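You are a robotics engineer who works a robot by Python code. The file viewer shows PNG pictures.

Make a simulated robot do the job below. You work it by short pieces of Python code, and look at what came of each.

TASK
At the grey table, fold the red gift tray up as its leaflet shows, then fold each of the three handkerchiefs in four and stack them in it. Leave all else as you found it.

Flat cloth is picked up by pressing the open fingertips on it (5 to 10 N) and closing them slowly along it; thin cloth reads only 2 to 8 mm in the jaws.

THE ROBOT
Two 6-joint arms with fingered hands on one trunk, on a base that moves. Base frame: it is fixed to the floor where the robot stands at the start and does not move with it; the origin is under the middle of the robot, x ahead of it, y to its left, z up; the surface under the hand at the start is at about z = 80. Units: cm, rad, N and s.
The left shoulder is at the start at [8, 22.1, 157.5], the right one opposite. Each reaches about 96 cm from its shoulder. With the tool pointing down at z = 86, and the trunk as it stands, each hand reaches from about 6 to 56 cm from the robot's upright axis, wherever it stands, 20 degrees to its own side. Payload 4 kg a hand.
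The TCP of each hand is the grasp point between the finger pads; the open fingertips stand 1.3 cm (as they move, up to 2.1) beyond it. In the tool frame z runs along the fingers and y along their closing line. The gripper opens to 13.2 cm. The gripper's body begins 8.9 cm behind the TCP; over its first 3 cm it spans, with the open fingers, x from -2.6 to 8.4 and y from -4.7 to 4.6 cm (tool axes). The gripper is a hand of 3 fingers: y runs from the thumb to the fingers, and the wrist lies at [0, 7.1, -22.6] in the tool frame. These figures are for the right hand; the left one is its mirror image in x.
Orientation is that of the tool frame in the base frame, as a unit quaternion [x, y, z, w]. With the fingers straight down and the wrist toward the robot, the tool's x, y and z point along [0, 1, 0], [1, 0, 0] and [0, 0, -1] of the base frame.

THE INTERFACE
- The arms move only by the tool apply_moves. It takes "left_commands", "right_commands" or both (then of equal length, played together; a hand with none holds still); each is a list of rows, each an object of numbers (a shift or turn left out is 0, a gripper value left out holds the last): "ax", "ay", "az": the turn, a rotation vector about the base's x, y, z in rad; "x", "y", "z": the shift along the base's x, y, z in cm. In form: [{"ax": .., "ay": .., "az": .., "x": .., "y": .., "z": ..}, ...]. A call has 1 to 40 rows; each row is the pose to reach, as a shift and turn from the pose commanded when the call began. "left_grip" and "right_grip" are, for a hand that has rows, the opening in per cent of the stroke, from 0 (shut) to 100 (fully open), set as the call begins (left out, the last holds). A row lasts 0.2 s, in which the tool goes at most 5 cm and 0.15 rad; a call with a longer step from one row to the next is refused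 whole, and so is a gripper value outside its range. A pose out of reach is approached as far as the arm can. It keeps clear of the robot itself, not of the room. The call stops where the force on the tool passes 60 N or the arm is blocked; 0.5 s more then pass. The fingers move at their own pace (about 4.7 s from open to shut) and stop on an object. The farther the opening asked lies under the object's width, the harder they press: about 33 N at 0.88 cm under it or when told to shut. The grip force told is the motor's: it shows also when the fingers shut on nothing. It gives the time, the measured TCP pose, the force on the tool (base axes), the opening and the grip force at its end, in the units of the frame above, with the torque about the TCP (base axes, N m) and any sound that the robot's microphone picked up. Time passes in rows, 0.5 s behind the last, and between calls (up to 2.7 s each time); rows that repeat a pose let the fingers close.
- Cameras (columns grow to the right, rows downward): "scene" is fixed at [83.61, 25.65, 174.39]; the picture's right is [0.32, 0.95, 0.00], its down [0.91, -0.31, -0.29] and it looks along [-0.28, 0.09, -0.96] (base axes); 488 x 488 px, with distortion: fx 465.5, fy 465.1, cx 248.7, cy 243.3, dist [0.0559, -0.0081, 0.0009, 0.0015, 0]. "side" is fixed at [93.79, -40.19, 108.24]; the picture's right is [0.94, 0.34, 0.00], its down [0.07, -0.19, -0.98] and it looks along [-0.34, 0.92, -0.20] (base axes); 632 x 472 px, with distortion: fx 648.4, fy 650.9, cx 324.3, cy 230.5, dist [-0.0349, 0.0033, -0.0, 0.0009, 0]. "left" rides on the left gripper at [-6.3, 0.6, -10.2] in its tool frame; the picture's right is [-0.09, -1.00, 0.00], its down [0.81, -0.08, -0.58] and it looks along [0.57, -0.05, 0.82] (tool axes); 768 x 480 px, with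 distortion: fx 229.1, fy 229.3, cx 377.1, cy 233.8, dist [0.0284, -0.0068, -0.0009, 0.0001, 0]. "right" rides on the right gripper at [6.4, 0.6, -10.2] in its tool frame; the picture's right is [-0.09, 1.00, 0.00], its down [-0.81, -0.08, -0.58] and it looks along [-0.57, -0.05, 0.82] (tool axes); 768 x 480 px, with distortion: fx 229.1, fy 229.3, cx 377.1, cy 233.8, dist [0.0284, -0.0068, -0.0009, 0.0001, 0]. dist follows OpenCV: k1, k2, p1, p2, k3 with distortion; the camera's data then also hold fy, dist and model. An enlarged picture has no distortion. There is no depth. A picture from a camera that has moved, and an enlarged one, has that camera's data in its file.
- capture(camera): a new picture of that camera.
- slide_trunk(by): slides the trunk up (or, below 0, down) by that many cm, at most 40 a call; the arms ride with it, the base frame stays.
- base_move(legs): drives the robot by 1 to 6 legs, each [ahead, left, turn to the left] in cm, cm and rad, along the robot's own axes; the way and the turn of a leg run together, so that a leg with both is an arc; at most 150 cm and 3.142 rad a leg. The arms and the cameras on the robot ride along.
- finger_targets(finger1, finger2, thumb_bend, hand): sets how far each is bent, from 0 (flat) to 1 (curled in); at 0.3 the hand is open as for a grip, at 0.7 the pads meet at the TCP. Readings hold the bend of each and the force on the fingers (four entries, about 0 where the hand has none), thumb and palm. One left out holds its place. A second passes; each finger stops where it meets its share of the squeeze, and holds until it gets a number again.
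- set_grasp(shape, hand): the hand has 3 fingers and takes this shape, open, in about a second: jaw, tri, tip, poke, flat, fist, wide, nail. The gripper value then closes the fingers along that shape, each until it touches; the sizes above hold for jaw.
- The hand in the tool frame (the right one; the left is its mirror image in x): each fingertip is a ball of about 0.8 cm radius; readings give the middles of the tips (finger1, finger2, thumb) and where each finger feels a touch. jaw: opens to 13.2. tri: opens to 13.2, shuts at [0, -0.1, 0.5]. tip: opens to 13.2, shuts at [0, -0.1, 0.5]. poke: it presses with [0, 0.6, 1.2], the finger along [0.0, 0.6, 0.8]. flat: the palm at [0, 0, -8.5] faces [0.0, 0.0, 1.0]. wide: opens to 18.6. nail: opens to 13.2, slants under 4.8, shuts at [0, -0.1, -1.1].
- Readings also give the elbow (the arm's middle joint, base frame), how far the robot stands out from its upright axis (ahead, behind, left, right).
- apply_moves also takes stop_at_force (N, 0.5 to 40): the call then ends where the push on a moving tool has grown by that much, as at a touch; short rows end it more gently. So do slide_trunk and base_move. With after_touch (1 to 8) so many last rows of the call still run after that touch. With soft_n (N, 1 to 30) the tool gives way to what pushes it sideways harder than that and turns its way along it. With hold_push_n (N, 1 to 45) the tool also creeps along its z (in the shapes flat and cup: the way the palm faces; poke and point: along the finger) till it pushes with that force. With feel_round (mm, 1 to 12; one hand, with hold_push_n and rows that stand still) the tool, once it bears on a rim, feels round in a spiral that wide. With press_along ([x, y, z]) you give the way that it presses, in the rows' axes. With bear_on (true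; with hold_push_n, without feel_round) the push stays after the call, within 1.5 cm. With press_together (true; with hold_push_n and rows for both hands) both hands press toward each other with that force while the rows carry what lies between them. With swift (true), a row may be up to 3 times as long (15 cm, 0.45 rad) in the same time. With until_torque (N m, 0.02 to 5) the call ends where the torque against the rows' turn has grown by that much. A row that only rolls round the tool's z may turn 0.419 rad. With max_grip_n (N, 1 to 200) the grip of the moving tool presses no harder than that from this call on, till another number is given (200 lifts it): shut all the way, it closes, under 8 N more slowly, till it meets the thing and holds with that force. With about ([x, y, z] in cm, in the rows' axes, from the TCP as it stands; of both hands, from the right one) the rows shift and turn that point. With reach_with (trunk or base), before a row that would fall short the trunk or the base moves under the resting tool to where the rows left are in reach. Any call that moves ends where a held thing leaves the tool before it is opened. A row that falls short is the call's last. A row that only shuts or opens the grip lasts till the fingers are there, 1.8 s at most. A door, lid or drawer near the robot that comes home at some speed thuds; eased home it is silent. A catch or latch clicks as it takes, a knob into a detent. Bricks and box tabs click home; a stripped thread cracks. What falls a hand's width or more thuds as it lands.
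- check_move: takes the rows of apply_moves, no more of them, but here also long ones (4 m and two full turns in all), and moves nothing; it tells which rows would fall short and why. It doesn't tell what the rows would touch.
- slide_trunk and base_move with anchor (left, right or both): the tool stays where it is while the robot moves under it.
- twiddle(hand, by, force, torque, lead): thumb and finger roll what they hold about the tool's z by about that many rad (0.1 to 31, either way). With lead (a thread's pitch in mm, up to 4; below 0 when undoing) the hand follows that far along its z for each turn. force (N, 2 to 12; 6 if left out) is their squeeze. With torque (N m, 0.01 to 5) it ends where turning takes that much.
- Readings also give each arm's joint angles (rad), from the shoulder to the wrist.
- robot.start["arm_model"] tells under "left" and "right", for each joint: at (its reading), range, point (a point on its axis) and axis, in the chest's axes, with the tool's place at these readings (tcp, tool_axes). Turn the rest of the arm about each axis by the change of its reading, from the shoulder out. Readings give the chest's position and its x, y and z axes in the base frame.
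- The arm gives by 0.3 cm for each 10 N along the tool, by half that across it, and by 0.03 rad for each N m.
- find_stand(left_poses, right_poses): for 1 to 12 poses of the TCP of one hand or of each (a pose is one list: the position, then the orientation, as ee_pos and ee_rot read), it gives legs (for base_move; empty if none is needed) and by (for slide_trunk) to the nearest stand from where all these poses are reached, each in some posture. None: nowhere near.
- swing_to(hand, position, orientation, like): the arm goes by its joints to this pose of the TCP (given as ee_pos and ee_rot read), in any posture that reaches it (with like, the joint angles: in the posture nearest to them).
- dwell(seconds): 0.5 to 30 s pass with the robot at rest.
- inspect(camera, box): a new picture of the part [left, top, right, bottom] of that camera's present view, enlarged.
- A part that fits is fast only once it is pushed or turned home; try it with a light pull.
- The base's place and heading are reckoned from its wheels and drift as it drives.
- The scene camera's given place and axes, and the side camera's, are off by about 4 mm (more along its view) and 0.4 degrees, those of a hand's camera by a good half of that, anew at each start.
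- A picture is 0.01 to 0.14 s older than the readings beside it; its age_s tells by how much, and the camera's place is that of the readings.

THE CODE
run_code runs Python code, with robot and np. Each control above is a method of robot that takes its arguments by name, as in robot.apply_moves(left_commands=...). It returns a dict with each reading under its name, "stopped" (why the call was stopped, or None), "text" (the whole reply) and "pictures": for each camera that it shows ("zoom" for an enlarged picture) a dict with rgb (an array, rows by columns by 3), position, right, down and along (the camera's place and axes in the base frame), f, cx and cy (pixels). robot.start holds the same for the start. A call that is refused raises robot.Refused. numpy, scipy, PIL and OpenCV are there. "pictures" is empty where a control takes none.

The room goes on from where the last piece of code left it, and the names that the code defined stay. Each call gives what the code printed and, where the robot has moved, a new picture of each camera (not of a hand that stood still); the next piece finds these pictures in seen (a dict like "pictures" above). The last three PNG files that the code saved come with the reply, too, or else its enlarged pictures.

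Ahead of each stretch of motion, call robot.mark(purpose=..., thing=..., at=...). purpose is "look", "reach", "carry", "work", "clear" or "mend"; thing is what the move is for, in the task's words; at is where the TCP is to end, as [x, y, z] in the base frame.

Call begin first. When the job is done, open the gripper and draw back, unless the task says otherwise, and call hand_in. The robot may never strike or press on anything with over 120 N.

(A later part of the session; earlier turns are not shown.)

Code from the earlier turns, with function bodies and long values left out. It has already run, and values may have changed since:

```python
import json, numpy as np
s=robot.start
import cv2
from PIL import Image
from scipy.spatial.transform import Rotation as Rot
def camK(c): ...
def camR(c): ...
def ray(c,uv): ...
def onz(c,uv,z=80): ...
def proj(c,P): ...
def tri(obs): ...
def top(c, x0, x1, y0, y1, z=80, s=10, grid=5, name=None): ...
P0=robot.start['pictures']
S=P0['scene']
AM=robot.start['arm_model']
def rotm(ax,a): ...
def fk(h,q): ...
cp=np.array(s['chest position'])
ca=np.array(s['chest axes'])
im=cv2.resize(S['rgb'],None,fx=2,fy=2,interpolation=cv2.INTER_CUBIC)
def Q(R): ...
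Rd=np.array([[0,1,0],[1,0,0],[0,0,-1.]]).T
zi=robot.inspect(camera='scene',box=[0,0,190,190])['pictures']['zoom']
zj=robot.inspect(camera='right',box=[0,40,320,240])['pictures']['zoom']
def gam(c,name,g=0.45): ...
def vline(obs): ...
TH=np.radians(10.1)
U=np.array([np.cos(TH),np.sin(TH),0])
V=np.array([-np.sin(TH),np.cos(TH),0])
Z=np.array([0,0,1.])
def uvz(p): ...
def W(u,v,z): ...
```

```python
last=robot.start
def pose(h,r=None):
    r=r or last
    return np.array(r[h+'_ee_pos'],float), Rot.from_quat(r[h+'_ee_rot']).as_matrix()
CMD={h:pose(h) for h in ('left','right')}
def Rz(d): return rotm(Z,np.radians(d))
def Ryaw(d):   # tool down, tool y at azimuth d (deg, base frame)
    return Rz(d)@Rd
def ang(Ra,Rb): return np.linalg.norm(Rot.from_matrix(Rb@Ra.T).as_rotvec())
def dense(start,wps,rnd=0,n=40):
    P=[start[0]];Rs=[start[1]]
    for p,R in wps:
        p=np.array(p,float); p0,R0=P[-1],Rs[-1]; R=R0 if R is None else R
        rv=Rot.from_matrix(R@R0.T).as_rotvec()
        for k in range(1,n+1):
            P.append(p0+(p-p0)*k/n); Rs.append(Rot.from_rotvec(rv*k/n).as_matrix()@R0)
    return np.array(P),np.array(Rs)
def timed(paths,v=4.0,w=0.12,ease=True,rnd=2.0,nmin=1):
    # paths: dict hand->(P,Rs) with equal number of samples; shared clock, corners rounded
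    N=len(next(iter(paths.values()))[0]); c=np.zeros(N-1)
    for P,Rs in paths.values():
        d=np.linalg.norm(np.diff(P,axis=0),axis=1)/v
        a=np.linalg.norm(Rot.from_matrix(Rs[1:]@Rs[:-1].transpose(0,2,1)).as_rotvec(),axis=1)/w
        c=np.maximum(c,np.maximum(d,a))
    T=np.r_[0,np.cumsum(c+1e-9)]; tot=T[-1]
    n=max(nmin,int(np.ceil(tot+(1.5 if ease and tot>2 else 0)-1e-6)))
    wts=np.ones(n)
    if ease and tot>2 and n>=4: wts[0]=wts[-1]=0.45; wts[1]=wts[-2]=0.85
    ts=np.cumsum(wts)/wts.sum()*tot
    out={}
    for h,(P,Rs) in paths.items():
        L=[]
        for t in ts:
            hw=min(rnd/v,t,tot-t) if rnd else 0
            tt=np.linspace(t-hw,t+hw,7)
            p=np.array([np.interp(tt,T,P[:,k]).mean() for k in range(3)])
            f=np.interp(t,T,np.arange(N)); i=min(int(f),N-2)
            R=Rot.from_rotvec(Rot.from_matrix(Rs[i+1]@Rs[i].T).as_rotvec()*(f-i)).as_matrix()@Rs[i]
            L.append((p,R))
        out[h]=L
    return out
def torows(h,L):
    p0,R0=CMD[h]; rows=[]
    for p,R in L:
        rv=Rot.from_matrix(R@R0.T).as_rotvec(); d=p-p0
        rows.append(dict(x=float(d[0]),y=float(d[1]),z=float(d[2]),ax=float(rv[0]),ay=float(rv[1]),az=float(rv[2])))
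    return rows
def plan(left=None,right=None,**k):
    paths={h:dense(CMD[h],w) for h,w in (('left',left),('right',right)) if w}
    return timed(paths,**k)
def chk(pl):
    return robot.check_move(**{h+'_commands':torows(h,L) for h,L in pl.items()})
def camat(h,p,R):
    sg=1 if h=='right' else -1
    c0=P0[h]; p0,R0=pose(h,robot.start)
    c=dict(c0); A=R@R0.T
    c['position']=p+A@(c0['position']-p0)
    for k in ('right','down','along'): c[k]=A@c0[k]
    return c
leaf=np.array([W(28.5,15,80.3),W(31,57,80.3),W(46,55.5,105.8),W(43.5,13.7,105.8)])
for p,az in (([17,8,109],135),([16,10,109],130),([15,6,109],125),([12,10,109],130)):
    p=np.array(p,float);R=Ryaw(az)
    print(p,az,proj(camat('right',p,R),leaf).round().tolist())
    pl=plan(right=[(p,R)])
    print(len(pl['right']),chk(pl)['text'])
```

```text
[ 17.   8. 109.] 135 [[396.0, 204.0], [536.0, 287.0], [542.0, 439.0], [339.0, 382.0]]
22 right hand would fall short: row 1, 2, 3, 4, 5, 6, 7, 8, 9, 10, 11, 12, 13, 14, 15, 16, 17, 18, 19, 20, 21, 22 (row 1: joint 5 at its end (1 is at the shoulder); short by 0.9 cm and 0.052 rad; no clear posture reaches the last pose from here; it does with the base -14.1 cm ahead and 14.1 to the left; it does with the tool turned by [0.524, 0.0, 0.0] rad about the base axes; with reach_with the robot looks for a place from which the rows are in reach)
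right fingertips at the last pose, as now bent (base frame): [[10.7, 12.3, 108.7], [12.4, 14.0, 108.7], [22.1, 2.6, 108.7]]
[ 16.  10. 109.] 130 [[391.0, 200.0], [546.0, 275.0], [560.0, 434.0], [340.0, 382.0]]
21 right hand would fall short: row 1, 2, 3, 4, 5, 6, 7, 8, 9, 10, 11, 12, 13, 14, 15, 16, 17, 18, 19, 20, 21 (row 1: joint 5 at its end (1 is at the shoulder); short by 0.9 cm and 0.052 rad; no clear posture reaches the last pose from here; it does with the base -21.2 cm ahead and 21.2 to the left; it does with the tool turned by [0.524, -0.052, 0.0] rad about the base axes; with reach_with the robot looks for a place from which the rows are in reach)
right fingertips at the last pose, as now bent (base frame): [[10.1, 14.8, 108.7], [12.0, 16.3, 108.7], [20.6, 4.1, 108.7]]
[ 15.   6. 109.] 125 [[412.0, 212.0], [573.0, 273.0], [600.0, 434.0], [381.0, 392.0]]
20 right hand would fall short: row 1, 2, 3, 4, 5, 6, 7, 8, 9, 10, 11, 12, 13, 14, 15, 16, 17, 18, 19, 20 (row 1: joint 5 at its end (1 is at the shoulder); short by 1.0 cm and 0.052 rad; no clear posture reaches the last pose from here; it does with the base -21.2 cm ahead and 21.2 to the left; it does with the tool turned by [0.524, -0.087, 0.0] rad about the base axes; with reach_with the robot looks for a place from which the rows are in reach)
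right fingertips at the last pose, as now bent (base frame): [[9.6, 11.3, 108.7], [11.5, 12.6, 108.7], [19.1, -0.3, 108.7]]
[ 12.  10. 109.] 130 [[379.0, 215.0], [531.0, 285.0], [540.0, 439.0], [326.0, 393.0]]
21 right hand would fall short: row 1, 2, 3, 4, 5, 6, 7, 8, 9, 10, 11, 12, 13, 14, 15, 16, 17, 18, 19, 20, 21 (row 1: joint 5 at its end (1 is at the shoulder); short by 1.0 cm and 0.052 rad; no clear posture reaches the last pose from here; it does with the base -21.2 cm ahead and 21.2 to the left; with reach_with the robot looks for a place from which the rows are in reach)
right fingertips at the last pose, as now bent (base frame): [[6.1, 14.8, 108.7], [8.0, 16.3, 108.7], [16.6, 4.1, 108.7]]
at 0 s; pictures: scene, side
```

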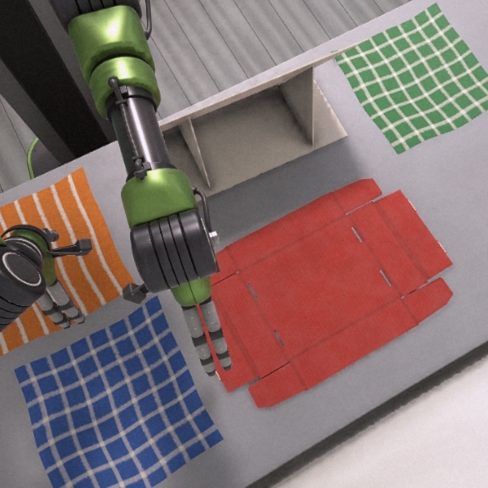

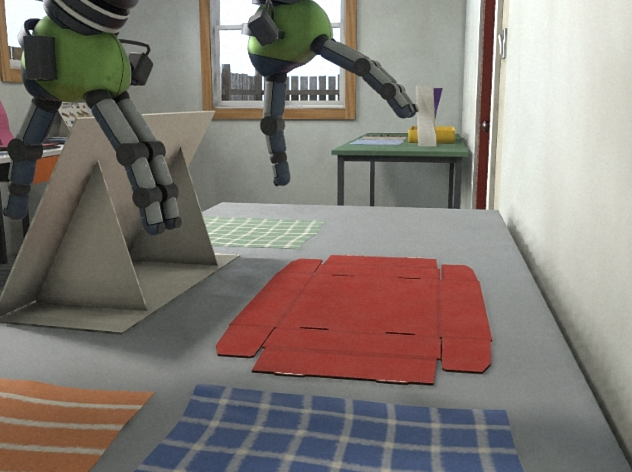

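```python
IDX=[0,1,3,4,5,6]
def chest(r=None):
    r=r or last
    x,y,hd=r['robot x, y, heading']; A=np.array(r['chest axes']); hd=np.arctan2(A[0][1],A[0][0])
    return np.array(r['chest position'],float)-np.array([-0.2,0,0.45]), rotm(Z,hd)
def ik(h,p,R,q0,ch=None,it=40):
    c,A=ch or chest(); pt=A.T@(np.array(p,float)-c); Rt=A.T@R; q=np.array(q0,float)
    for k in range(it):
        pp,RR,pts,axs=fk(h,q)
        e=np.r_[(pt-pp)/30,Rot.from_matrix(Rt@RR.T).as_rotvec()]
        if np.linalg.norm(e)<2e-4: break
        J=np.array([np.r_[np.cross(axs[i],pp-pts[i])/30,axs[i]] for i in IDX]).T
        dq=J.T@np.linalg.solve(J@J.T+1e-3*np.eye(6),e); n=np.abs(dq).max()
        q[IDX]+=dq*min(1,0.35/n)
    rg=np.array(AM[h]['range']); mg=np.minimum(q-rg[:,0],rg[:,1]-q); mg[2]=9
    return q,np.linalg.norm(e),mg,(A@pts.T).T+c
maskR=np.zeros((480,768),np.uint8)
cv2.fillPoly(maskR,[np.array(p) for p in ([(215,205),(262,205),(265,300),(292,410),(380,395),(475,400),(500,290),(490,205),(505,158),(560,170),(615,225),(630,450),(660,480),(120,480),(165,440),(165,280),(205,255)],)],1)
lg=np.array([leaf[0]*(1-a)*(1-b)+leaf[1]*a*(1-b)+leaf[2]*a*b+leaf[3]*(1-a)*b for a in np.linspace(0,1,9) for b in np.linspace(0,1,7)])
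nrm=np.cross(leaf[3]-leaf[0],leaf[1]-leaf[0]); nrm/=np.linalg.norm(nrm); print(nrm)
def vis(h,p,R,pts_):
    c=camat(h,p,R); uv=proj(c,pts_); ok=(uv[:,0]>5)&(uv[:,0]<763)&(uv[:,1]>5)&(uv[:,1]<475)
    M=maskR if h=='right' else maskR[:,::-1]
    u=np.clip(uv.astype(int),0,[767,479]); return ok&(M[u[:,1],u[:,0]]==0),c
rng=np.random.default_rng(0); res=[]
for h in ('left','right'):
    q0=np.array(s[h+'_joint angles']); rg=np.array(AM[h]['range']); c0,A0=chest()
    for k in range(25000):
        q=rng.uniform(rg[:,0]*0.97,rg[:,1]*0.97+1e-9); q[2]=0
        pp,RR,pts,axs=fk(h,q); p=pp+c0
        if not(5<p[0]<32 and 92<p[2]<135 and -10<p[1]<60): continue
        v,c=vis(h,p,RR,lg)
        d=c['position']-lg; cs=(d@nrm)/np.linalg.norm(d,axis=1)
        if v.mean()>0.9 and cs.min()>0.3: res.append((np.abs(q-q0).sum(),h,p,RR,q,v.mean(),cs.min()))
res.sort(key=lambda t:t[0])
for t in res[:14]: print(round(t[0],2),t[1],t[2],'z',t[3][:,2],'y',t[3][:,1],t[4],round(t[5],2),round(t[6],2))
```

```text
[-0.86 -0.1   0.51]
2.18 right [ 13.69  43.21 111.98] z [ 0.39  0.13 -0.91] y [0.74 0.54 0.39] [-1.54  0.91  0.    0.72  0.19 -1.89  1.01] 0.92 0.64
3.21 right [ 17.13  50.44 123.06] z [ 0.37  0.11 -0.92] y [ 0.91 -0.24  0.33] [-1.47  1.05  0.    0.76  0.33 -1.58  1.67] 0.92 0.5
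3.36 right [ 25.51  47.38 115.79] z [ 0.61  0.29 -0.74] y [ 0.79 -0.3   0.53] [-1.42  0.72  0.    1.11  0.11 -1.41  1.49] 0.97 0.45
3.47 right [ 13.79  49.51 127.88] z [ 0.5   0.45 -0.74] y [ 0.87 -0.2   0.46] [-1.56  0.78  0.    1.35  0.18 -1.63  1.52] 1.0 0.6
3.52 right [ 27.8   32.97 124.79] z [ 0.03  0.88 -0.47] y [0.95 0.12 0.28] [-0.95  0.26  0.    1.88  1.   -1.74  0.68] 0.94 0.41
4.92 right [ 31.89   4.55 126.94] z [0.33 0.94 0.11] y [ 0.94 -0.33 -0.01] [-0.14 -0.4   0.    2.18  1.71 -1.77  0.16] 0.98 0.3
5.13 right [ 22.52  23.41 131.93] z [ 0.29  0.23 -0.93] y [ 0.44 -0.9  -0.08] [-1.26  0.36  0.    2.31  0.3  -1.85  2.47] 0.98 0.43
5.14 right [  9.08   1.32 100.41] z [0.11 0.89 0.44] y [ 0.9  -0.28  0.33] [-0.29 -0.47  0.    1.14  1.47 -1.82 -1.47] 0.95 0.39
5.26 left [11.02 57.38 94.86] z [ 0.68 -0.66 -0.31] y [ 0.24 -0.19  0.95] [ 1.79  0.46  0.    0.72  0.27 -1.67 -2.58] 0.9 0.48
5.3 left [18.03  1.44 96.97] z [ 0.72  0.21 -0.66] y [ 0.69 -0.1   0.72] [-1.63 -0.32  0.    1.9  -0.09 -1.82  1.7 ] 0.92 0.35
5.37 right [ 23.5    5.88 106.74] z [ 0.09  0.94 -0.34] y [0.04 0.33 0.94] [-0.6  -0.6   0.    2.19  0.42 -1.27 -0.94] 1.0 0.36
5.5 right [ 11.49  52.45 120.48] z [ 0.85  0.13 -0.51] y [ 0.42 -0.75  0.51] [-1.76  0.99  0.    0.58 -0.6  -1.04  2.43] 0.95 0.61
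5.65 right [ 5.68 -1.69 94.48] z [ 0.64  0.6  -0.47] y [ 0.07 -0.66 -0.75] [ 0.12 -0.96  0.    1.41  1.93 -1.53 -0.06] 0.95 0.4
5.7 left [13.88 50.57 95.81] z [ 0.66 -0.68 -0.32] y [ 0.05 -0.38  0.92] [ 1.78  0.16  0.    1.19  0.42 -1.75 -2.73] 0.9 0.5
at 0 s; pictures: none, as the robot has not moved
```

```python
res=[]; h='left'
q0=np.array(s[h+'_joint angles']); rg=np.array(AM[h]['range']); c0,A0=chest()
for k in range(30000):
    q=q0+rng.normal(size=7)*np.array([0.5,0.6,0,0.6,0.5,0.25,0.7]); q[2]=0
    if (q<rg[:,0]*0.96-1e-6).any() or (q>rg[:,1]*0.96+1e-6).any(): continue
    pp,RR,pts,axs=fk(h,q)
    b=np.array([rng.uniform(-12,0),rng.uniform(0,30),0]); A=Rz(rng.uniform(0,10))
    p=A@pp+c0+b; RR=A@RR
    tips=p+np.array([[0,7.4,1.3],[0,-7.5,1.3]])@RR.T
    if not(5<p[0]<40 and 108<tips[:,2].min()<135): continue
    v,c=vis(h,p,RR,lg)
    d=c['position']-lg; cs=(d@nrm)/np.linalg.norm(d,axis=1)
    if v.mean()>0.87 and cs.min()>0.35: res.append((np.abs(q-q0).sum(),b,p,RR,q,v.mean(),cs.min(),pp+c0))
res.sort(key=lambda t:t[0])
for t in res[:14]: print(round(t[0],2),t[1],t[2],'z',t[3][:,2],'y',t[3][:,1],t[4],round(t[5],2),round(t[6],2))
```

```text
at 0 s; pictures: none, as the robot has not moved
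```

```python
pL,RL=pose('left')
def sim(h,p,R,lab):
    c=camat(h,p,R); im=P0[h]['rgb'].copy()
    v,_=vis(h,p,R,lg)
    for a,o in zip(proj(c,lg),v): cv2.circle(im,tuple(a.astype(int)),4,(0,255,0) if o else (255,0,255),-1)
    d=c['position']-lg; cs=(d@nrm)/np.linalg.norm(d,axis=1)
    cv2.putText(im,lab+' vis %.2f cos %.2f-%.2f'%(v.mean(),cs.min(),cs.max()),(5,25),0,0.7,(255,255,0),2)
    return cv2.resize(im,None,fx=.6,fy=.6)
ims=[]
for p,R,l in (([33,22,112],RL,'a'),([22,22,112],RL,'b'),([22,12,112],RL,'c'),([22,35,112],RL,'d'),([22,25,112],Rz(-25)@RL,'e'),([24,22,112],rotm([1,0,0],0.4)@RL,'f')):
    ims.append(sim('left',np.array(p,float),R,l))
Image.fromarray(np.vstack([np.hstack(ims[i:i+2]) for i in (0,2,4)])).save('a.png')
for p in ([33,22,112],[36,22,112],[40,22,112],[45,22,112]):
    q,e,mg,pts=ik('left',p,RL,s['left_joint angles']); print(p,q,e,mg.min())
```

```text
[33, 22, 112] [-0.   -0.4   0.    2.5   0.   -2.31  0.  ] 0.00018790506648093072 -0.29931565690204165
[36, 22, 112] [-0.   -0.31  0.    2.44  0.   -2.33  0.  ] 1.7181018594870537e-05 -0.3274750550154013
[40, 22, 112] [-0.   -0.19  0.    2.34  0.   -2.36  0.  ] 1.112188524627645e-06 -0.3482232856672769
[45, 22, 112] [-0.   -0.06  0.    2.21  0.   -2.36  0.  ] 4.9712479853213894e-05 -0.3518564249660048
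at 0 s; pictures: a.png
```

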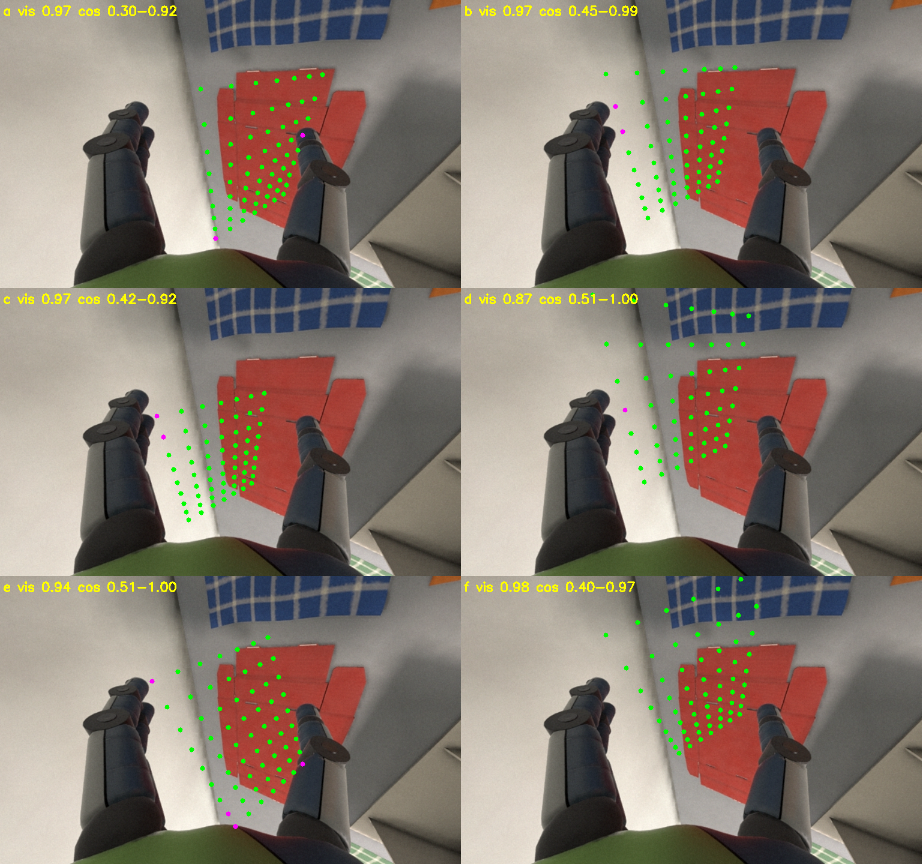

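```python
res=[]; h='left'
import time; t0=time.time(); k=0
while time.time()-t0<40:
    k+=1
    p=np.array([rng.uniform(15,45),rng.uniform(8,55),rng.uniform(109,124)])
    R=rotm([0,1,0],-rng.uniform(-0.1,1.0))@rotm([1,0,0],rng.uniform(-0.5,0.7))@Ryaw(rng.uniform(-130,110))
    tips=p+np.array([[0,7.4,1.3],[0,-7.5,1.3]])@R.T
    if tips[:,2].min()<108: continue
    v,c=vis(h,p,R,lg)
    d=c['position']-lg; cs=(d@nrm)/np.linalg.norm(d,axis=1)
    if v.mean()<0.85 or cs.min()<0.3: continue
    q,e,mg,pts=ik(h,p,R,q0)
    if e<1e-3 and mg.min()>0.03: res.append((np.abs(q-q0).sum(),p,R,q,v.mean(),cs.min()))
res.sort(key=lambda t:t[0]); print(k,len(res))
for t in res[:14]: print(round(t[0],2),t[1],'z',t[2][:,2],'y',t[2][:,1],t[3],round(t[4],2),round(t[5],2))
```

```text
58400 265
4.51 [ 32.14  37.67 113.36] z [ 0.7   0.3  -0.65] y [0.16 0.82 0.55] [ 1.01 -0.54  0.    2.48  0.59 -1.91  0.16] 0.86 0.33
5.03 [ 27.73  40.58 114.76] z [ 0.72  0.44 -0.53] y [-0.13  0.84  0.53] [ 1.42 -0.64  0.    2.49  0.76 -1.88 -0.02] 0.86 0.42
5.07 [ 31.32  29.27 112.73] z [ 0.22 -0.05 -0.97] y [ 0.26 -0.96  0.1 ] [ 0.07 -0.41  0.    2.51 -0.68 -1.96 -1.61] 0.9 0.41
5.07 [ 27.89  33.81 112.47] z [ 0.72  0.35 -0.6 ] y [-0.1   0.91  0.41] [ 1.31 -0.79  0.    2.5   0.76 -1.82  0.05] 0.86 0.4
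5.25 [ 31.97  54.8  112.74] z [-0.01 -0.2  -0.98] y [ 0.38 -0.91  0.18] [ 0.86  0.16  0.    1.98 -0.53 -1.91 -2.3 ] 0.86 0.32
5.25 [ 26.99  35.18 112.42] z [ 0.19  0.23 -0.95] y [ 0.48 -0.87 -0.11] [ 0.1  -0.5   0.    2.5  -0.93 -1.93 -1.46] 0.87 0.47
5.29 [ 32.98  51.51 112.18] z [ 0.05 -0.35 -0.94] y [-0.1  -0.94  0.34] [ 0.93  0.1   0.    2.05 -0.13 -1.81 -2.61] 0.89 0.31
5.33 [ 29.07  31.31 110.78] z [ 0.42  0.2  -0.88] y [-0.11  0.98  0.16] [ 0.85 -0.59  0.    2.51  0.72 -1.93  0.9 ] 0.86 0.3
5.35 [ 25.96  36.08 111.73] z [ 0.09  0.3  -0.95] y [ 0.32 -0.91 -0.25] [ 0.05 -0.52  0.    2.46 -1.03 -1.87 -1.6 ] 0.92 0.48
5.35 [ 29.14  38.37 112.71] z [ 0.42  0.35 -0.84] y [-0.28  0.93  0.25] [ 1.01 -0.51  0.    2.51  0.69 -1.92  0.88] 0.9 0.32
5.41 [ 31.03  37.83 111.89] z [ 0.17 -0.28 -0.95] y [ 0.28 -0.91  0.32] [ 0.64 -0.22  0.    2.37 -0.36 -1.94 -2.05] 0.87 0.44
5.41 [ 28.71  39.36 110.33] z [ 0.04  0.05 -1.  ] y [ 0.44 -0.9  -0.02] [ 0.41 -0.3   0.    2.35 -0.78 -1.91 -1.84] 0.87 0.44
5.42 [ 32.29  34.05 114.18] z [ 0.08  0.27 -0.96] y [ 0.1  -0.96 -0.26] [-0.04 -0.33  0.    2.42 -1.05 -1.89 -1.86] 0.9 0.39
5.42 [ 31.69  51.76 113.4 ] z [-0.03 -0.36 -0.93] y [-0.23 -0.9   0.36] [ 0.95  0.13  0.    2.05 -0.08 -1.86 -2.78] 0.87 0.31
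at 0 s; pictures: none, as the robot has not moved
```

```python
res=[]; h='left'; t0=time.time()
while time.time()-t0<20:
    p=np.array([rng.uniform(20,34),rng.uniform(28,46),rng.uniform(109,116)])
    R=rotm([0,1,0],-rng.uniform(-0.25,0.4))@rotm([1,0,0],rng.uniform(-0.3,0.4))@Ryaw(rng.uniform(-95,-45))
    tips=p+np.array([[0,7.4,1.3],[0,-7.5,1.3]])@R.T
    if tips[:,2].min()<108.3: continue
    v,c=vis(h,p,R,lg)
    d=c['position']-lg; cs=(d@nrm)/np.linalg.norm(d,axis=1)
    if v.mean()<0.9: continue
    q,e,mg,pts=ik(h,p,R,[0.3,-0.3,0,2.35,-0.8,-1.9,-1.8])
    if e<1e-3 and mg.min()>0.06: res.append((-v.mean()-0.2*cs.min(),p,R,q,v.mean(),cs.min()))
res.sort(key=lambda t:t[0]); print(len(res))
for t in res[:6]: print(round(t[0],2),t[1],'z',t[2][:,2],'y',t[2][:,1],t[3],round(t[4],2),round(t[5],2))
ims=[sim('left',t[1],t[2],str(i)) for i,t in enumerate(res[:6])]
Image.fromarray(np.vstack([np.hstack(ims[i:i+2]) for i in (0,2,4)])).save('a.png')
zk=robot.inspect(camera='side',box=[115,170,205,240])['pictures']['zoom']
Image.fromarray(zk['rgb']).save('b.png')
```

```text
1646
-1.07 [ 20.29  45.08 114.66] z [ 0.31 -0.23 -0.92] y [ 0.44 -0.83  0.36] [ 1.23 -0.25  0.    2.48 -0.17 -1.91 -2.31] 0.95 0.61
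-1.07 [ 20.1   45.37 112.65] z [ 0.23 -0.23 -0.94] y [ 0.47 -0.82  0.32] [ 1.16 -0.25  0.    2.42 -0.27 -1.88 -2.29] 0.95 0.6
-1.07 [ 29.9   28.46 111.04] z [ 0.1   0.18 -0.98] y [-0.05 -0.98 -0.18] [-0.24 -0.46  0.    2.44 -0.95 -1.9  -1.72] 0.98 0.41
-1.07 [ 23.29  41.71 112.94] z [ 0.18 -0.12 -0.98] y [ 0.49 -0.85  0.2 ] [ 0.85 -0.34  0.    2.5  -0.47 -1.87 -2.06] 0.95 0.57
-1.06 [ 26.6   28.95 111.01] z [ 0.13  0.19 -0.97] y [-0.05 -0.98 -0.19] [-0.28 -0.6   0.    2.5  -0.95 -1.86 -1.62] 0.97 0.47
-1.06 [ 23.32  45.94 113.52] z [ 0.29 -0.24 -0.93] y [ 0.37 -0.86  0.34] [ 1.12 -0.21  0.    2.41 -0.19 -1.86 -2.29] 0.95 0.55
at 0 s; pictures: a.png, b.png
```

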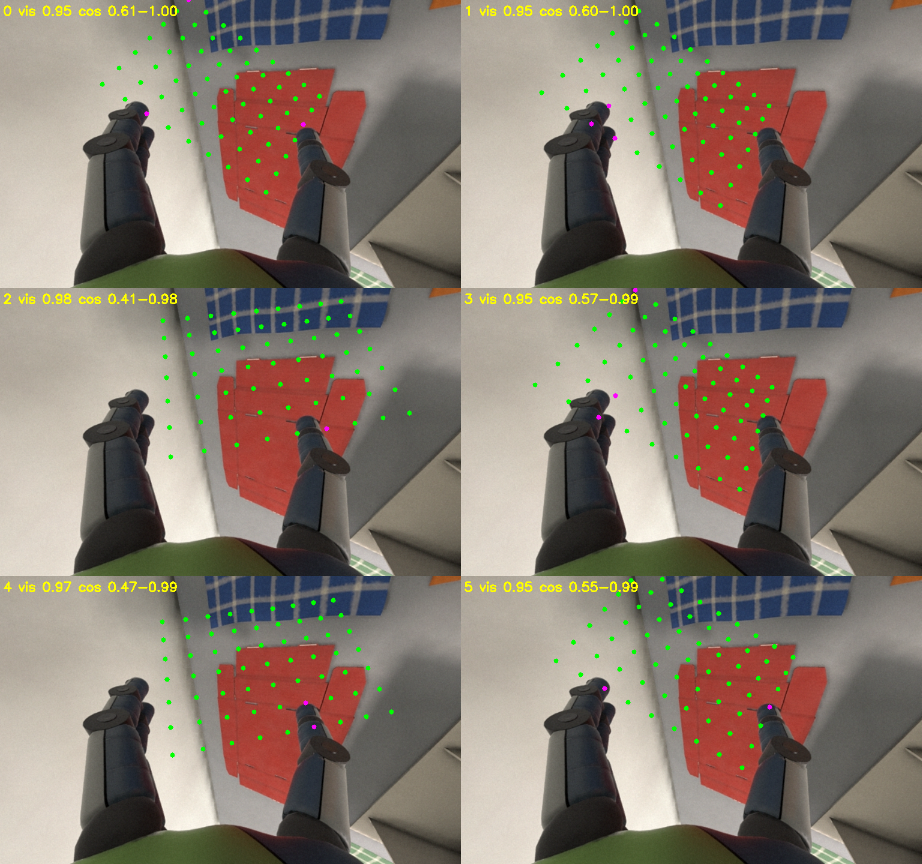

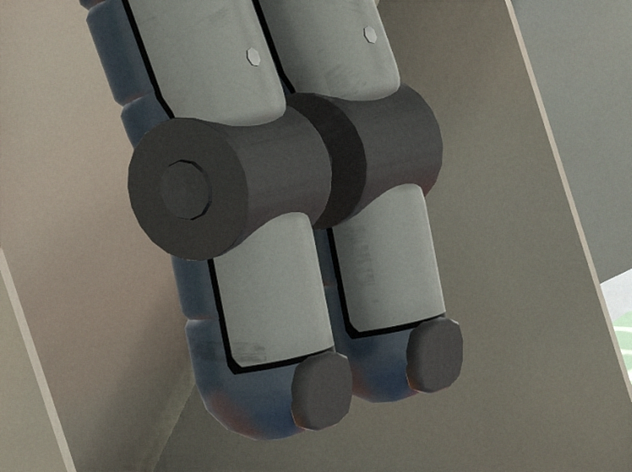

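```python
from scipy.spatial import cKDTree
def quad(a,b,c,d,n=30,m=20): return np.array([a*(1-i)*(1-j)+b*i*(1-j)+c*i*j+d*(1-i)*j for i in np.linspace(0,1,n) for j in np.linspace(0,1,m)])
standpts=np.vstack([quad(W(28.5,14.5,80),W(30.7,57,80),W(46.3,56.5,106.3),W(43.8,13.8,106.3),44,30),
  quad(W(28.5,14.5,80.3),W(30.7,57,80.3),W(49.5,56.5,80.3),W(47.3,14.3,80.3)),
  quad(W(29,23,80),W(46.7,23,80),W(40.8,23.4,100.2),W(40.8,23.4,100.2),15,15),quad(W(30,48.5,80),W(48.3,48.2,80),W(42,48.8,100.2),W(42,48.8,100.2),15,15)])
STT=cKDTree(standpts)
def seg(a,b,r0,r1=None,n=6):
    r1=r0 if r1 is None else r1
    return [(a+(b-a)*t,r0+(r1-r0)*t) for t in np.linspace(0,1,n)]
def spheres(h,p,R,pts,op=7.5):
    sg=1 if h=='right' else -1; T=lambda x,y,z:p+R@np.array([sg*x,y,z])
    L=seg(pts[1],pts[3],5.5)+seg(pts[3],pts[4],5.2)+seg(pts[4],pts[5],3.8,4.2,9)+seg(pts[5],pts[6],5.0,4.3,3)
    L+=seg(pts[6],T(0,0,-11.5),4.3,3.5,3)+[(T(0,2,-11),2.9),(T(0,-2,-11),2.9),(T(7,0.6,-11),2.0),(T(4.5,0.6,-12),1.5)]
    for x,sy in ((1.2,1),(-1.2,1),(0,-1)):
        L+=seg(T(x,sy*2.8,-9),T(x,sy*max(op-1,4),-3.5),1.4,1.3,4)+seg(T(x,sy*max(op-1,4),-3.5),T(x,sy*op,0.5),1.3,0.8,4)
    return np.array([a for a,b in L]),np.array([b for a,b in L])
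def simul(pl,ch=None,q0=None,op=7.5,verbose=True,dz=0):
    ch=ch or chest(); ch=(ch[0]+dz*Z,ch[1]); out={}; SP={}
    n=len(next(iter(pl.values())))
    for h in ('left','right'):
        L=pl.get(h,[(CMD[h][0]+dz*Z,CMD[h][1])]); q=np.array((q0 or {}).get(h,last[h+'_joint angles'])); rows=[];SP[h]=[]
        for p,R in L:
            q,e,mg,pts=ik(h,p,R,q,ch); C,rr=spheres(h,p,R,pts,op); SP[h].append((C,rr))
            rows.append((e,mg.min(),mg.argmin(),(STT.query(C)[0]-rr).min(),(103-C@U-rr).min()))
        a=np.array(rows); out[h]=(q,a)
        if verbose and h in pl: print(h,'n',len(L),'ikerr %.3f'%a[:,0].max(),'margin %.2f (j%d row %d)'%(a[:,1].min(),a[a[:,1].argmin(),2],a[:,1].argmin()),'stand %.1f (row %d)'%(a[:,3].min(),a[:,3].argmin()),'wall %.1f'%a[:,4].min(),'q',q)
    dm=[]
    for i in range(n):
        C1,r1=SP['left'][min(i,len(SP['left'])-1)];C2,r2=SP['right'][min(i,len(SP['right'])-1)]
        dm.append((np.linalg.norm(C1[:,None]-C2[None],axis=2)-r1[:,None]-r2[None]).min())
    if verbose: print('arm-arm %.1f (row %d)'%(min(dm),int(np.argmin(dm))))
    out['dm']=min(dm); return out
pk,Rk=res[3][1],res[3][2]
def slerp(Ra,Rb,t): return Rot.from_rotvec(Rot.from_matrix(Rb@Ra.T).as_rotvec()*t).as_matrix()@Ra
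for mid,Rm in (([58,30,112.5],rotm([0,1,0],-0.55)@Ryaw(-50)),([56,32,112.5],rotm([0,1,0],-0.45)@Ryaw(-65)),([56,32,112.5],rotm([0,1,0],-0.55)@Ryaw(-65))):
    pl=plan(left=[(mid,Rm),([24,41,112.5],Rk)],rnd=5); simul(pl); print(chk(pl)['text'])
```

```text
left n 18 ikerr 0.000 margin 0.00 (j5 row 11) stand 3.2 (row 11) wall 20.5 q [ 0.8  -0.35  0.    2.49 -0.48 -1.88 -2.02]
arm-arm 6.6 (row 2)
every row is in reach
left fingertips at the last pose, as now bent (base frame): [[26.5, 33.9, 113.5], [28.6, 35.2, 113.7], [20.3, 47.2, 110.8]]
left n 20 ikerr 0.000 margin 0.01 (j5 row 5) stand 3.7 (row 14) wall 20.4 q [ 0.8  -0.35  0.    2.49 -0.48 -1.88 -2.02]
arm-arm 6.7 (row 2)
every row is in reach
left fingertips at the last pose, as now bent (base frame): [[26.5, 33.9, 113.5], [28.6, 35.2, 113.7], [20.3, 47.2, 110.8]]
left n 20 ikerr 0.000 margin 0.04 (j5 row 4) stand 3.5 (row 14) wall 20.4 q [ 0.8  -0.35  0.    2.49 -0.48 -1.88 -2.02]
arm-arm 6.5 (row 2)
every row is in reach
left fingertips at the last pose, as now bent (base frame): [[26.5, 33.9, 113.5], [28.6, 35.2, 113.7], [20.3, 47.2, 110.8]]
at 0 s; pictures: scene, side
```

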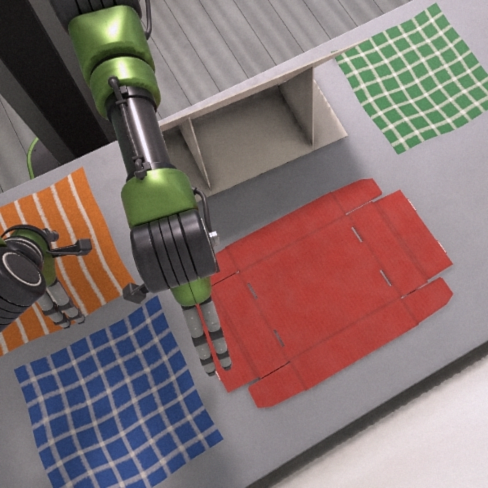

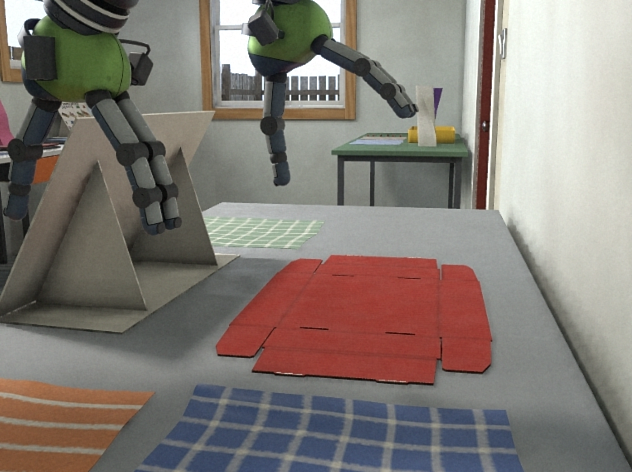

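```python
def report(r,hs=('left','right')):
    print('t',r.get('t'),'stopped:',r['stopped'])
    for h in hs:
        print(h,'uvz',uvz(r[h+'_ee_pos']),'F(uvz)',uvz(r[h+'_contact_force']),'open',r[h+'_opening'],'gf',r[h+'_grip_force'],'ff',r[h+'_finger forces'],'dev',np.array(r[h+'_ee_pos'])-CMD[h][0])
    std=set(robot.start.keys())
    for k in r:
        if k not in std: print('  ',k,':',r[k])
def sync(r,hs=('left','right')):
    global last
    last=r
    for h in hs: CMD[h]=pose(h,r)
def run(pl,quiet=False,**kw):
    global last
    r=robot.apply_moves(**{h+'_commands':torows(h,L) for h,L in pl.items()},**kw); last=r
    for h,L in pl.items():
        CMD[h]=(L[-1][0].copy(),L[-1][1].copy())
        if r['stopped'] or kw.get('hold_push_n') or kw.get('soft_n'): CMD[h]=pose(h,r)
    if not quiet: report(r,list(pl))
    return r
robot.mark(purpose='look',thing='leaflet',at=[24,41,112.5])
r=run(pl); print(r['text'])
```

```text
t 5.3 stopped: None
left uvz [ 30.71  36.09 112.59] F(uvz) [-0.2  -0.57 -0.3 ] open 13.19 gf 0.1 ff [0.0, 0.1, 0.1, 0.0, 0.0, 0.0] dev [-0.1  -0.08  0.09]
   left joints allow a turn about the tool's z of : [0.349, -0.175]
t: 5.3
left_ee_pos: [23.9, 40.92, 112.59]
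left_ee_rot: [0.959, 0.26, 0.075, 0.082]
left_contact_force: [-0.1, -0.6, -0.3]
left_moment: [0.09, 0.0, 0.0]
left_opening: 13.19
left_grip_force: 0.1
left_shape: jaw
left_bend: [0.3, 0.3, 0.3]
left_finger forces: [0.0, 0.1, 0.1, 0.0, 0.0, 0.0]
left_fingertips: [[-1.27, 7.39, 0.55], [1.21, 7.43, 0.39], [-0.06, -7.5, 0.41]]
left_joint angles: [0.803, -0.358, 0.0, 2.491, -0.475, -1.861, -2.009]
left_elbow: [1.3, 15.2, 121.1]
right_ee_pos: [57.56, 2.04, 99.79]
right_ee_rot: [0.707, 0.707, -0.001, 0.0]
right_contact_force: [0.4, -0.3, 0.3]
right_moment: [0.06, 0.05, -0.02]
right_opening: 13.19
right_grip_force: 0.0
right_shape: jaw
right_bend: [0.3, 0.3, 0.3]
right_finger forces: [0.0, 0.1, 0.0, 0.1, 0.1, 0.0]
right_fingertips: [[1.22, 7.41, 0.58], [-1.21, 7.37, 0.56], [-0.03, -7.45, 0.37]]
right_joint angles: [-0.403, 0.759, 0.0, 0.613, 0.283, -2.014, 0.44]
right_elbow: [34.3, -10.9, 132.9]
left joints allow a turn about the tool's z of: [0.349, -0.175]
trunk travel left (down, up): [-82.8, 1.2]
robot x, y, heading: [-0.11, -0.15, 0.004]
stands out: [71.0, 29.0, 49.0, 31.0]
chest position: [0.32, 0.13, 157.51]
chest axes: [[1.0, 0.0, -0.002], [0.0, 1.0, -0.0008], [0.002, 0.0008, 1.0]]
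at 5 s; pictures: scene, left, side
```

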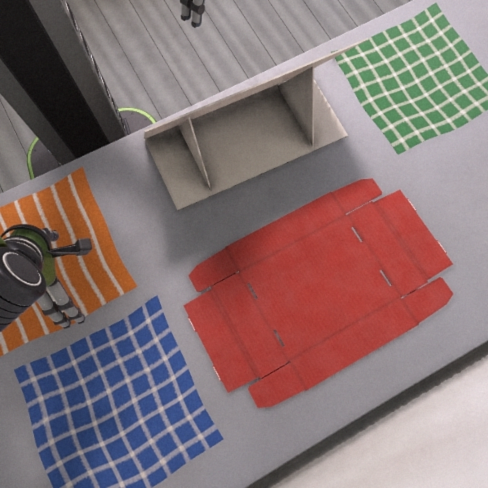

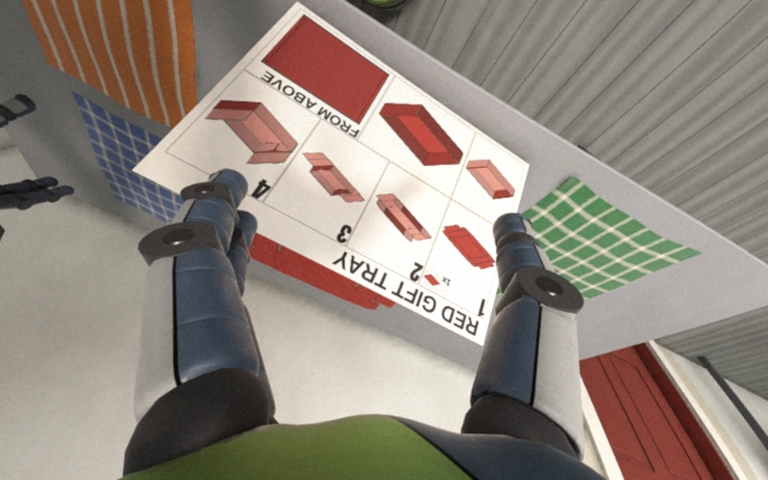

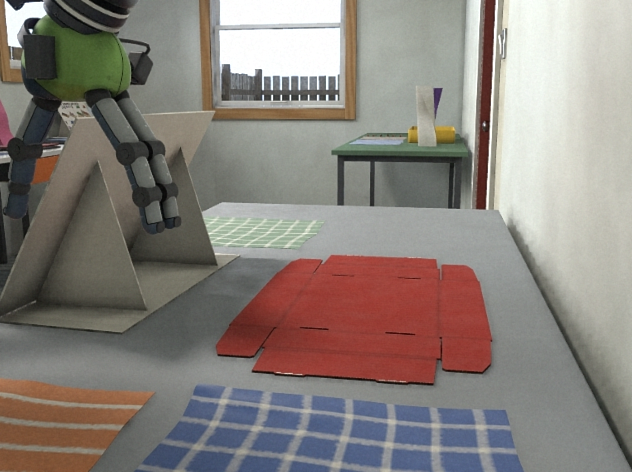

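```python
LK=seen['left']; SC1=seen['scene']
cn=[(302,2),(530,163),(483,344),(133,168)]
print([tri([(LK,(133,168)),(SC1,(144,134))]),tri([(LK,(483,344)),(SC1,(341,50))])])
v=ray(LK,cn); o=LK['position']; t=((leaf[0]-o)@nrm)/(v@nrm); LC=o+v*t[:,None]; print(uvz(LC))
def rect(c,s=36):
    a,b=np.meshgrid(np.linspace(0,1,42*s),np.linspace(0,1,30*s))
    a=a[...,None];b=b[...,None]
    Pw=LC[2]*(1-a)*(1-b)+LC[3]*a*(1-b)+LC[0]*a*b+LC[1]*(1-a)*b
    uv=proj(c,Pw.reshape(-1,3)).astype(np.float32).reshape(30*s,42*s,2)
    hh,ww=c['rgb'].shape[:2]
    return cv2.remap(c['rgb'],uv[...,0],uv[...,1],cv2.INTER_CUBIC),(uv[...,0]>2)&(uv[...,0]<ww-3)&(uv[...,1]>2)&(uv[...,1]<hh-3)
full,_=rect(LK)
for x in range(130,530,110):
    for y in range(0,340,68):
        try: z=robot.inspect(camera='left',box=[x-8,max(0,y-5),x+120,max(0,y-5)+80])['pictures']['zoom']
        except Exception as e: print(e); continue
        im,m=rect(z); full[m]=im[m]
Image.fromarray(full).save('leaflet.png')
Image.fromarray(full[130:640,0:760]).resize((1330,892),Image.BICUBIC).save('a.png'); Image.fromarray(full[130:640,750:]).resize((1333,892),Image.BICUBIC).save('b.png')
```

```text
[(array([ 40.2 ,  21.98, 106.14]), [0.15853672084409737, 0.1585367208440895]), (array([ 34.16,  60.47, 106.33]), [1.7454107831017995, 1.7454107831017682])]
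[[ 28.2   15.65  79.72]
 [ 30.52  57.71  79.42]
 [ 46.06  57.08 105.76]
 [ 43.63  14.18 105.97]]
at 5 s; pictures: leaflet.png, a.png, b.png
```

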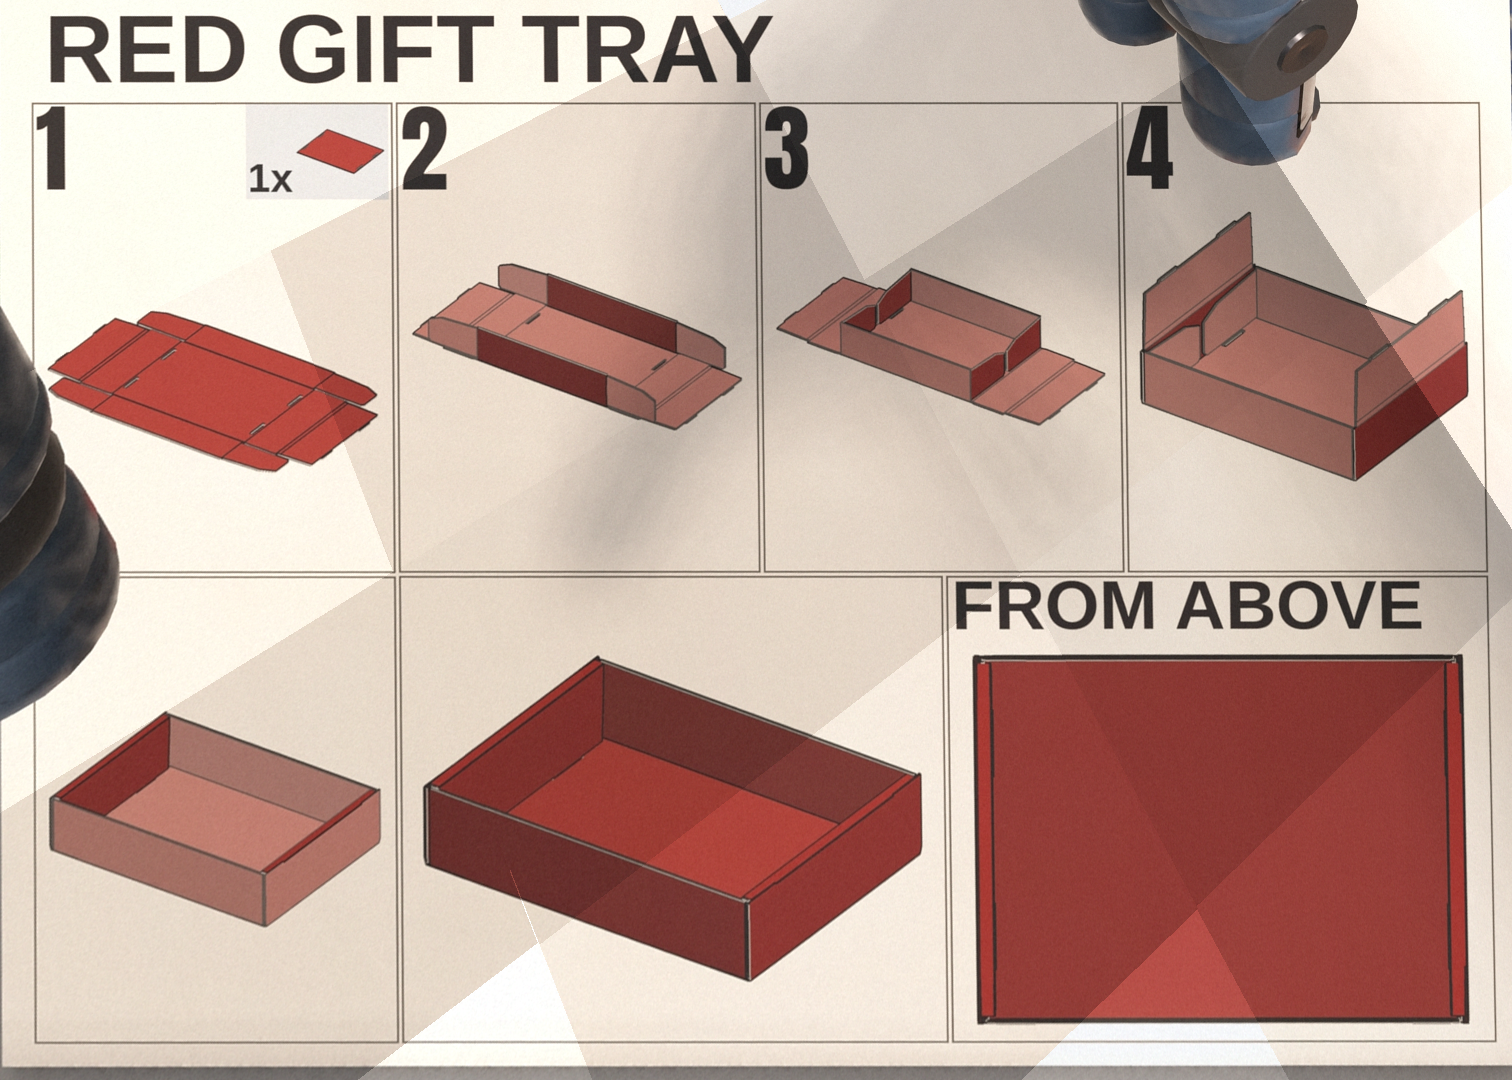

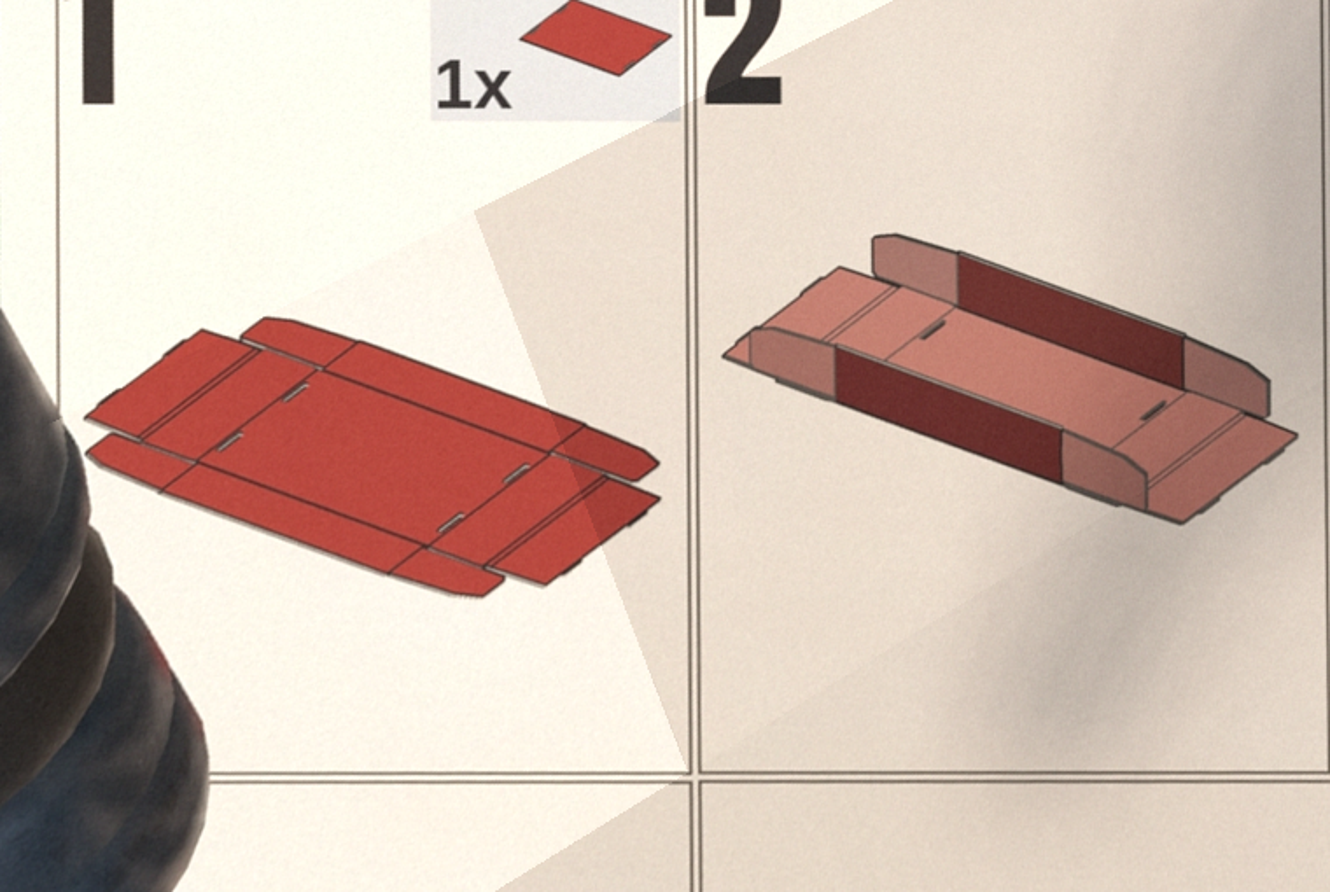

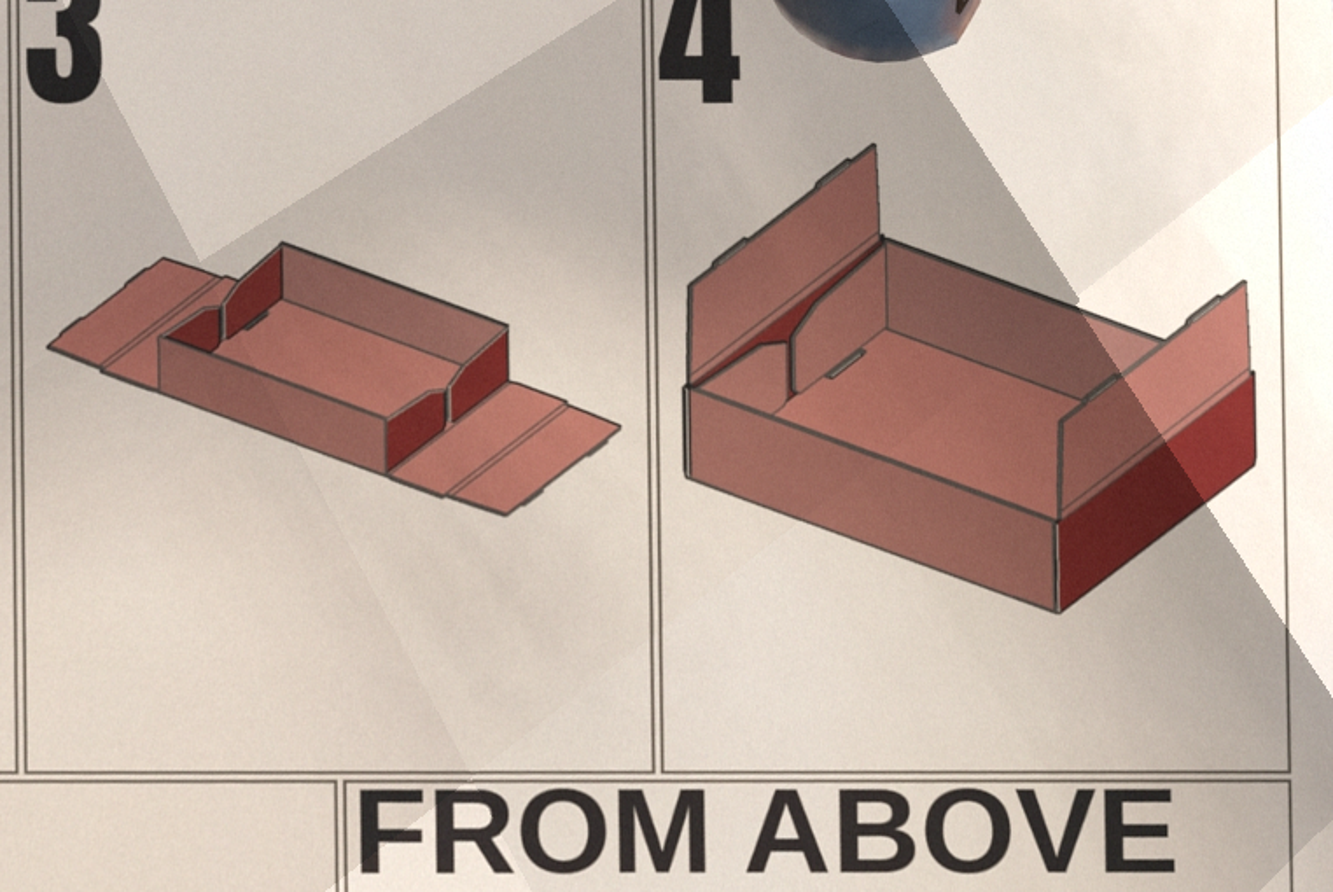

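```python
def topuv(cs,u0,u1,v0,v1,z=80,s=10,grid=5,name=None,marks=()):
    H=int((u1-u0)*s);Wd=int((v1-v0)*s)
    X,Y=np.meshgrid(u1-(np.arange(H)+.5)/s,v1-(np.arange(Wd)+.5)/s,indexing='ij')
    Pw=X.reshape(-1,1)*U+Y.reshape(-1,1)*V+z*Z; im=np.zeros((H,Wd,3),np.uint8)
    for c in (cs if isinstance(cs,list) else [cs]):
        uv=proj(c,Pw).astype(np.float32).reshape(H,Wd,2); hh,ww=c['rgb'].shape[:2]
        m=(uv[...,0]>1)&(uv[...,0]<ww-2)&(uv[...,1]>1)&(uv[...,1]<hh-2)
        im[m]=cv2.remap(c['rgb'],uv[...,0],uv[...,1],cv2.INTER_CUBIC)[m]
    raw=im.copy()
    if grid:
        for x in np.arange(np.ceil(u0/grid)*grid,u1,grid):
            r_=int((u1-x)*s); cv2.putText(im,'%g'%x,(2,r_+4),0,0.4,(255,255,0),1)
            for y in np.arange(np.ceil(v0/grid)*grid,v1,grid): cv2.drawMarker(im,(int((v1-y)*s),r_),(255,255,0),cv2.MARKER_CROSS,5,1)
        for y in np.arange(np.ceil(v0/grid)*grid,v1,grid): cv2.putText(im,'%g'%y,(int((v1-y)*s)-8,12),0,0.4,(255,255,0),1)
    for a in marks: cv2.circle(im,(int((v1-a[1])*s),int((u1-a[0])*s)),4,(0,255,255),1)
    if name: Image.fromarray(im).save(name)
    return raw
def zoom(cam,box): return robot.inspect(camera=cam,box=[int(b) for b in box])['pictures']['zoom']
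def zoomat(cam,p,half=10,c=None):
    c=c or robot.capture(camera=cam)['pictures'][cam]; hh,ww=c['rgb'].shape[:2]
    a=proj(c,[p])[0]; d=np.linalg.norm(np.array(p)-c['position']); w=max(half*c['f']/d,ww/12); h_=w*hh/ww
    w=min(w,ww/2);h_=min(h_,hh/2)
    x=np.clip(a[0],w,ww-w);y=np.clip(a[1],h_,hh-h_); return zoom(cam,[x-w,y-h_,x+w,y+h_])
tiles=[SC1]+[zoomat('scene',W(u,v,80),16,SC1) for u in (68,84) for v in (15,33,51)]
raw=topuv(tiles,56,96,3,63,80.03,25,5,'a.png')
```

```text
at 5 s; pictures: a.png
```

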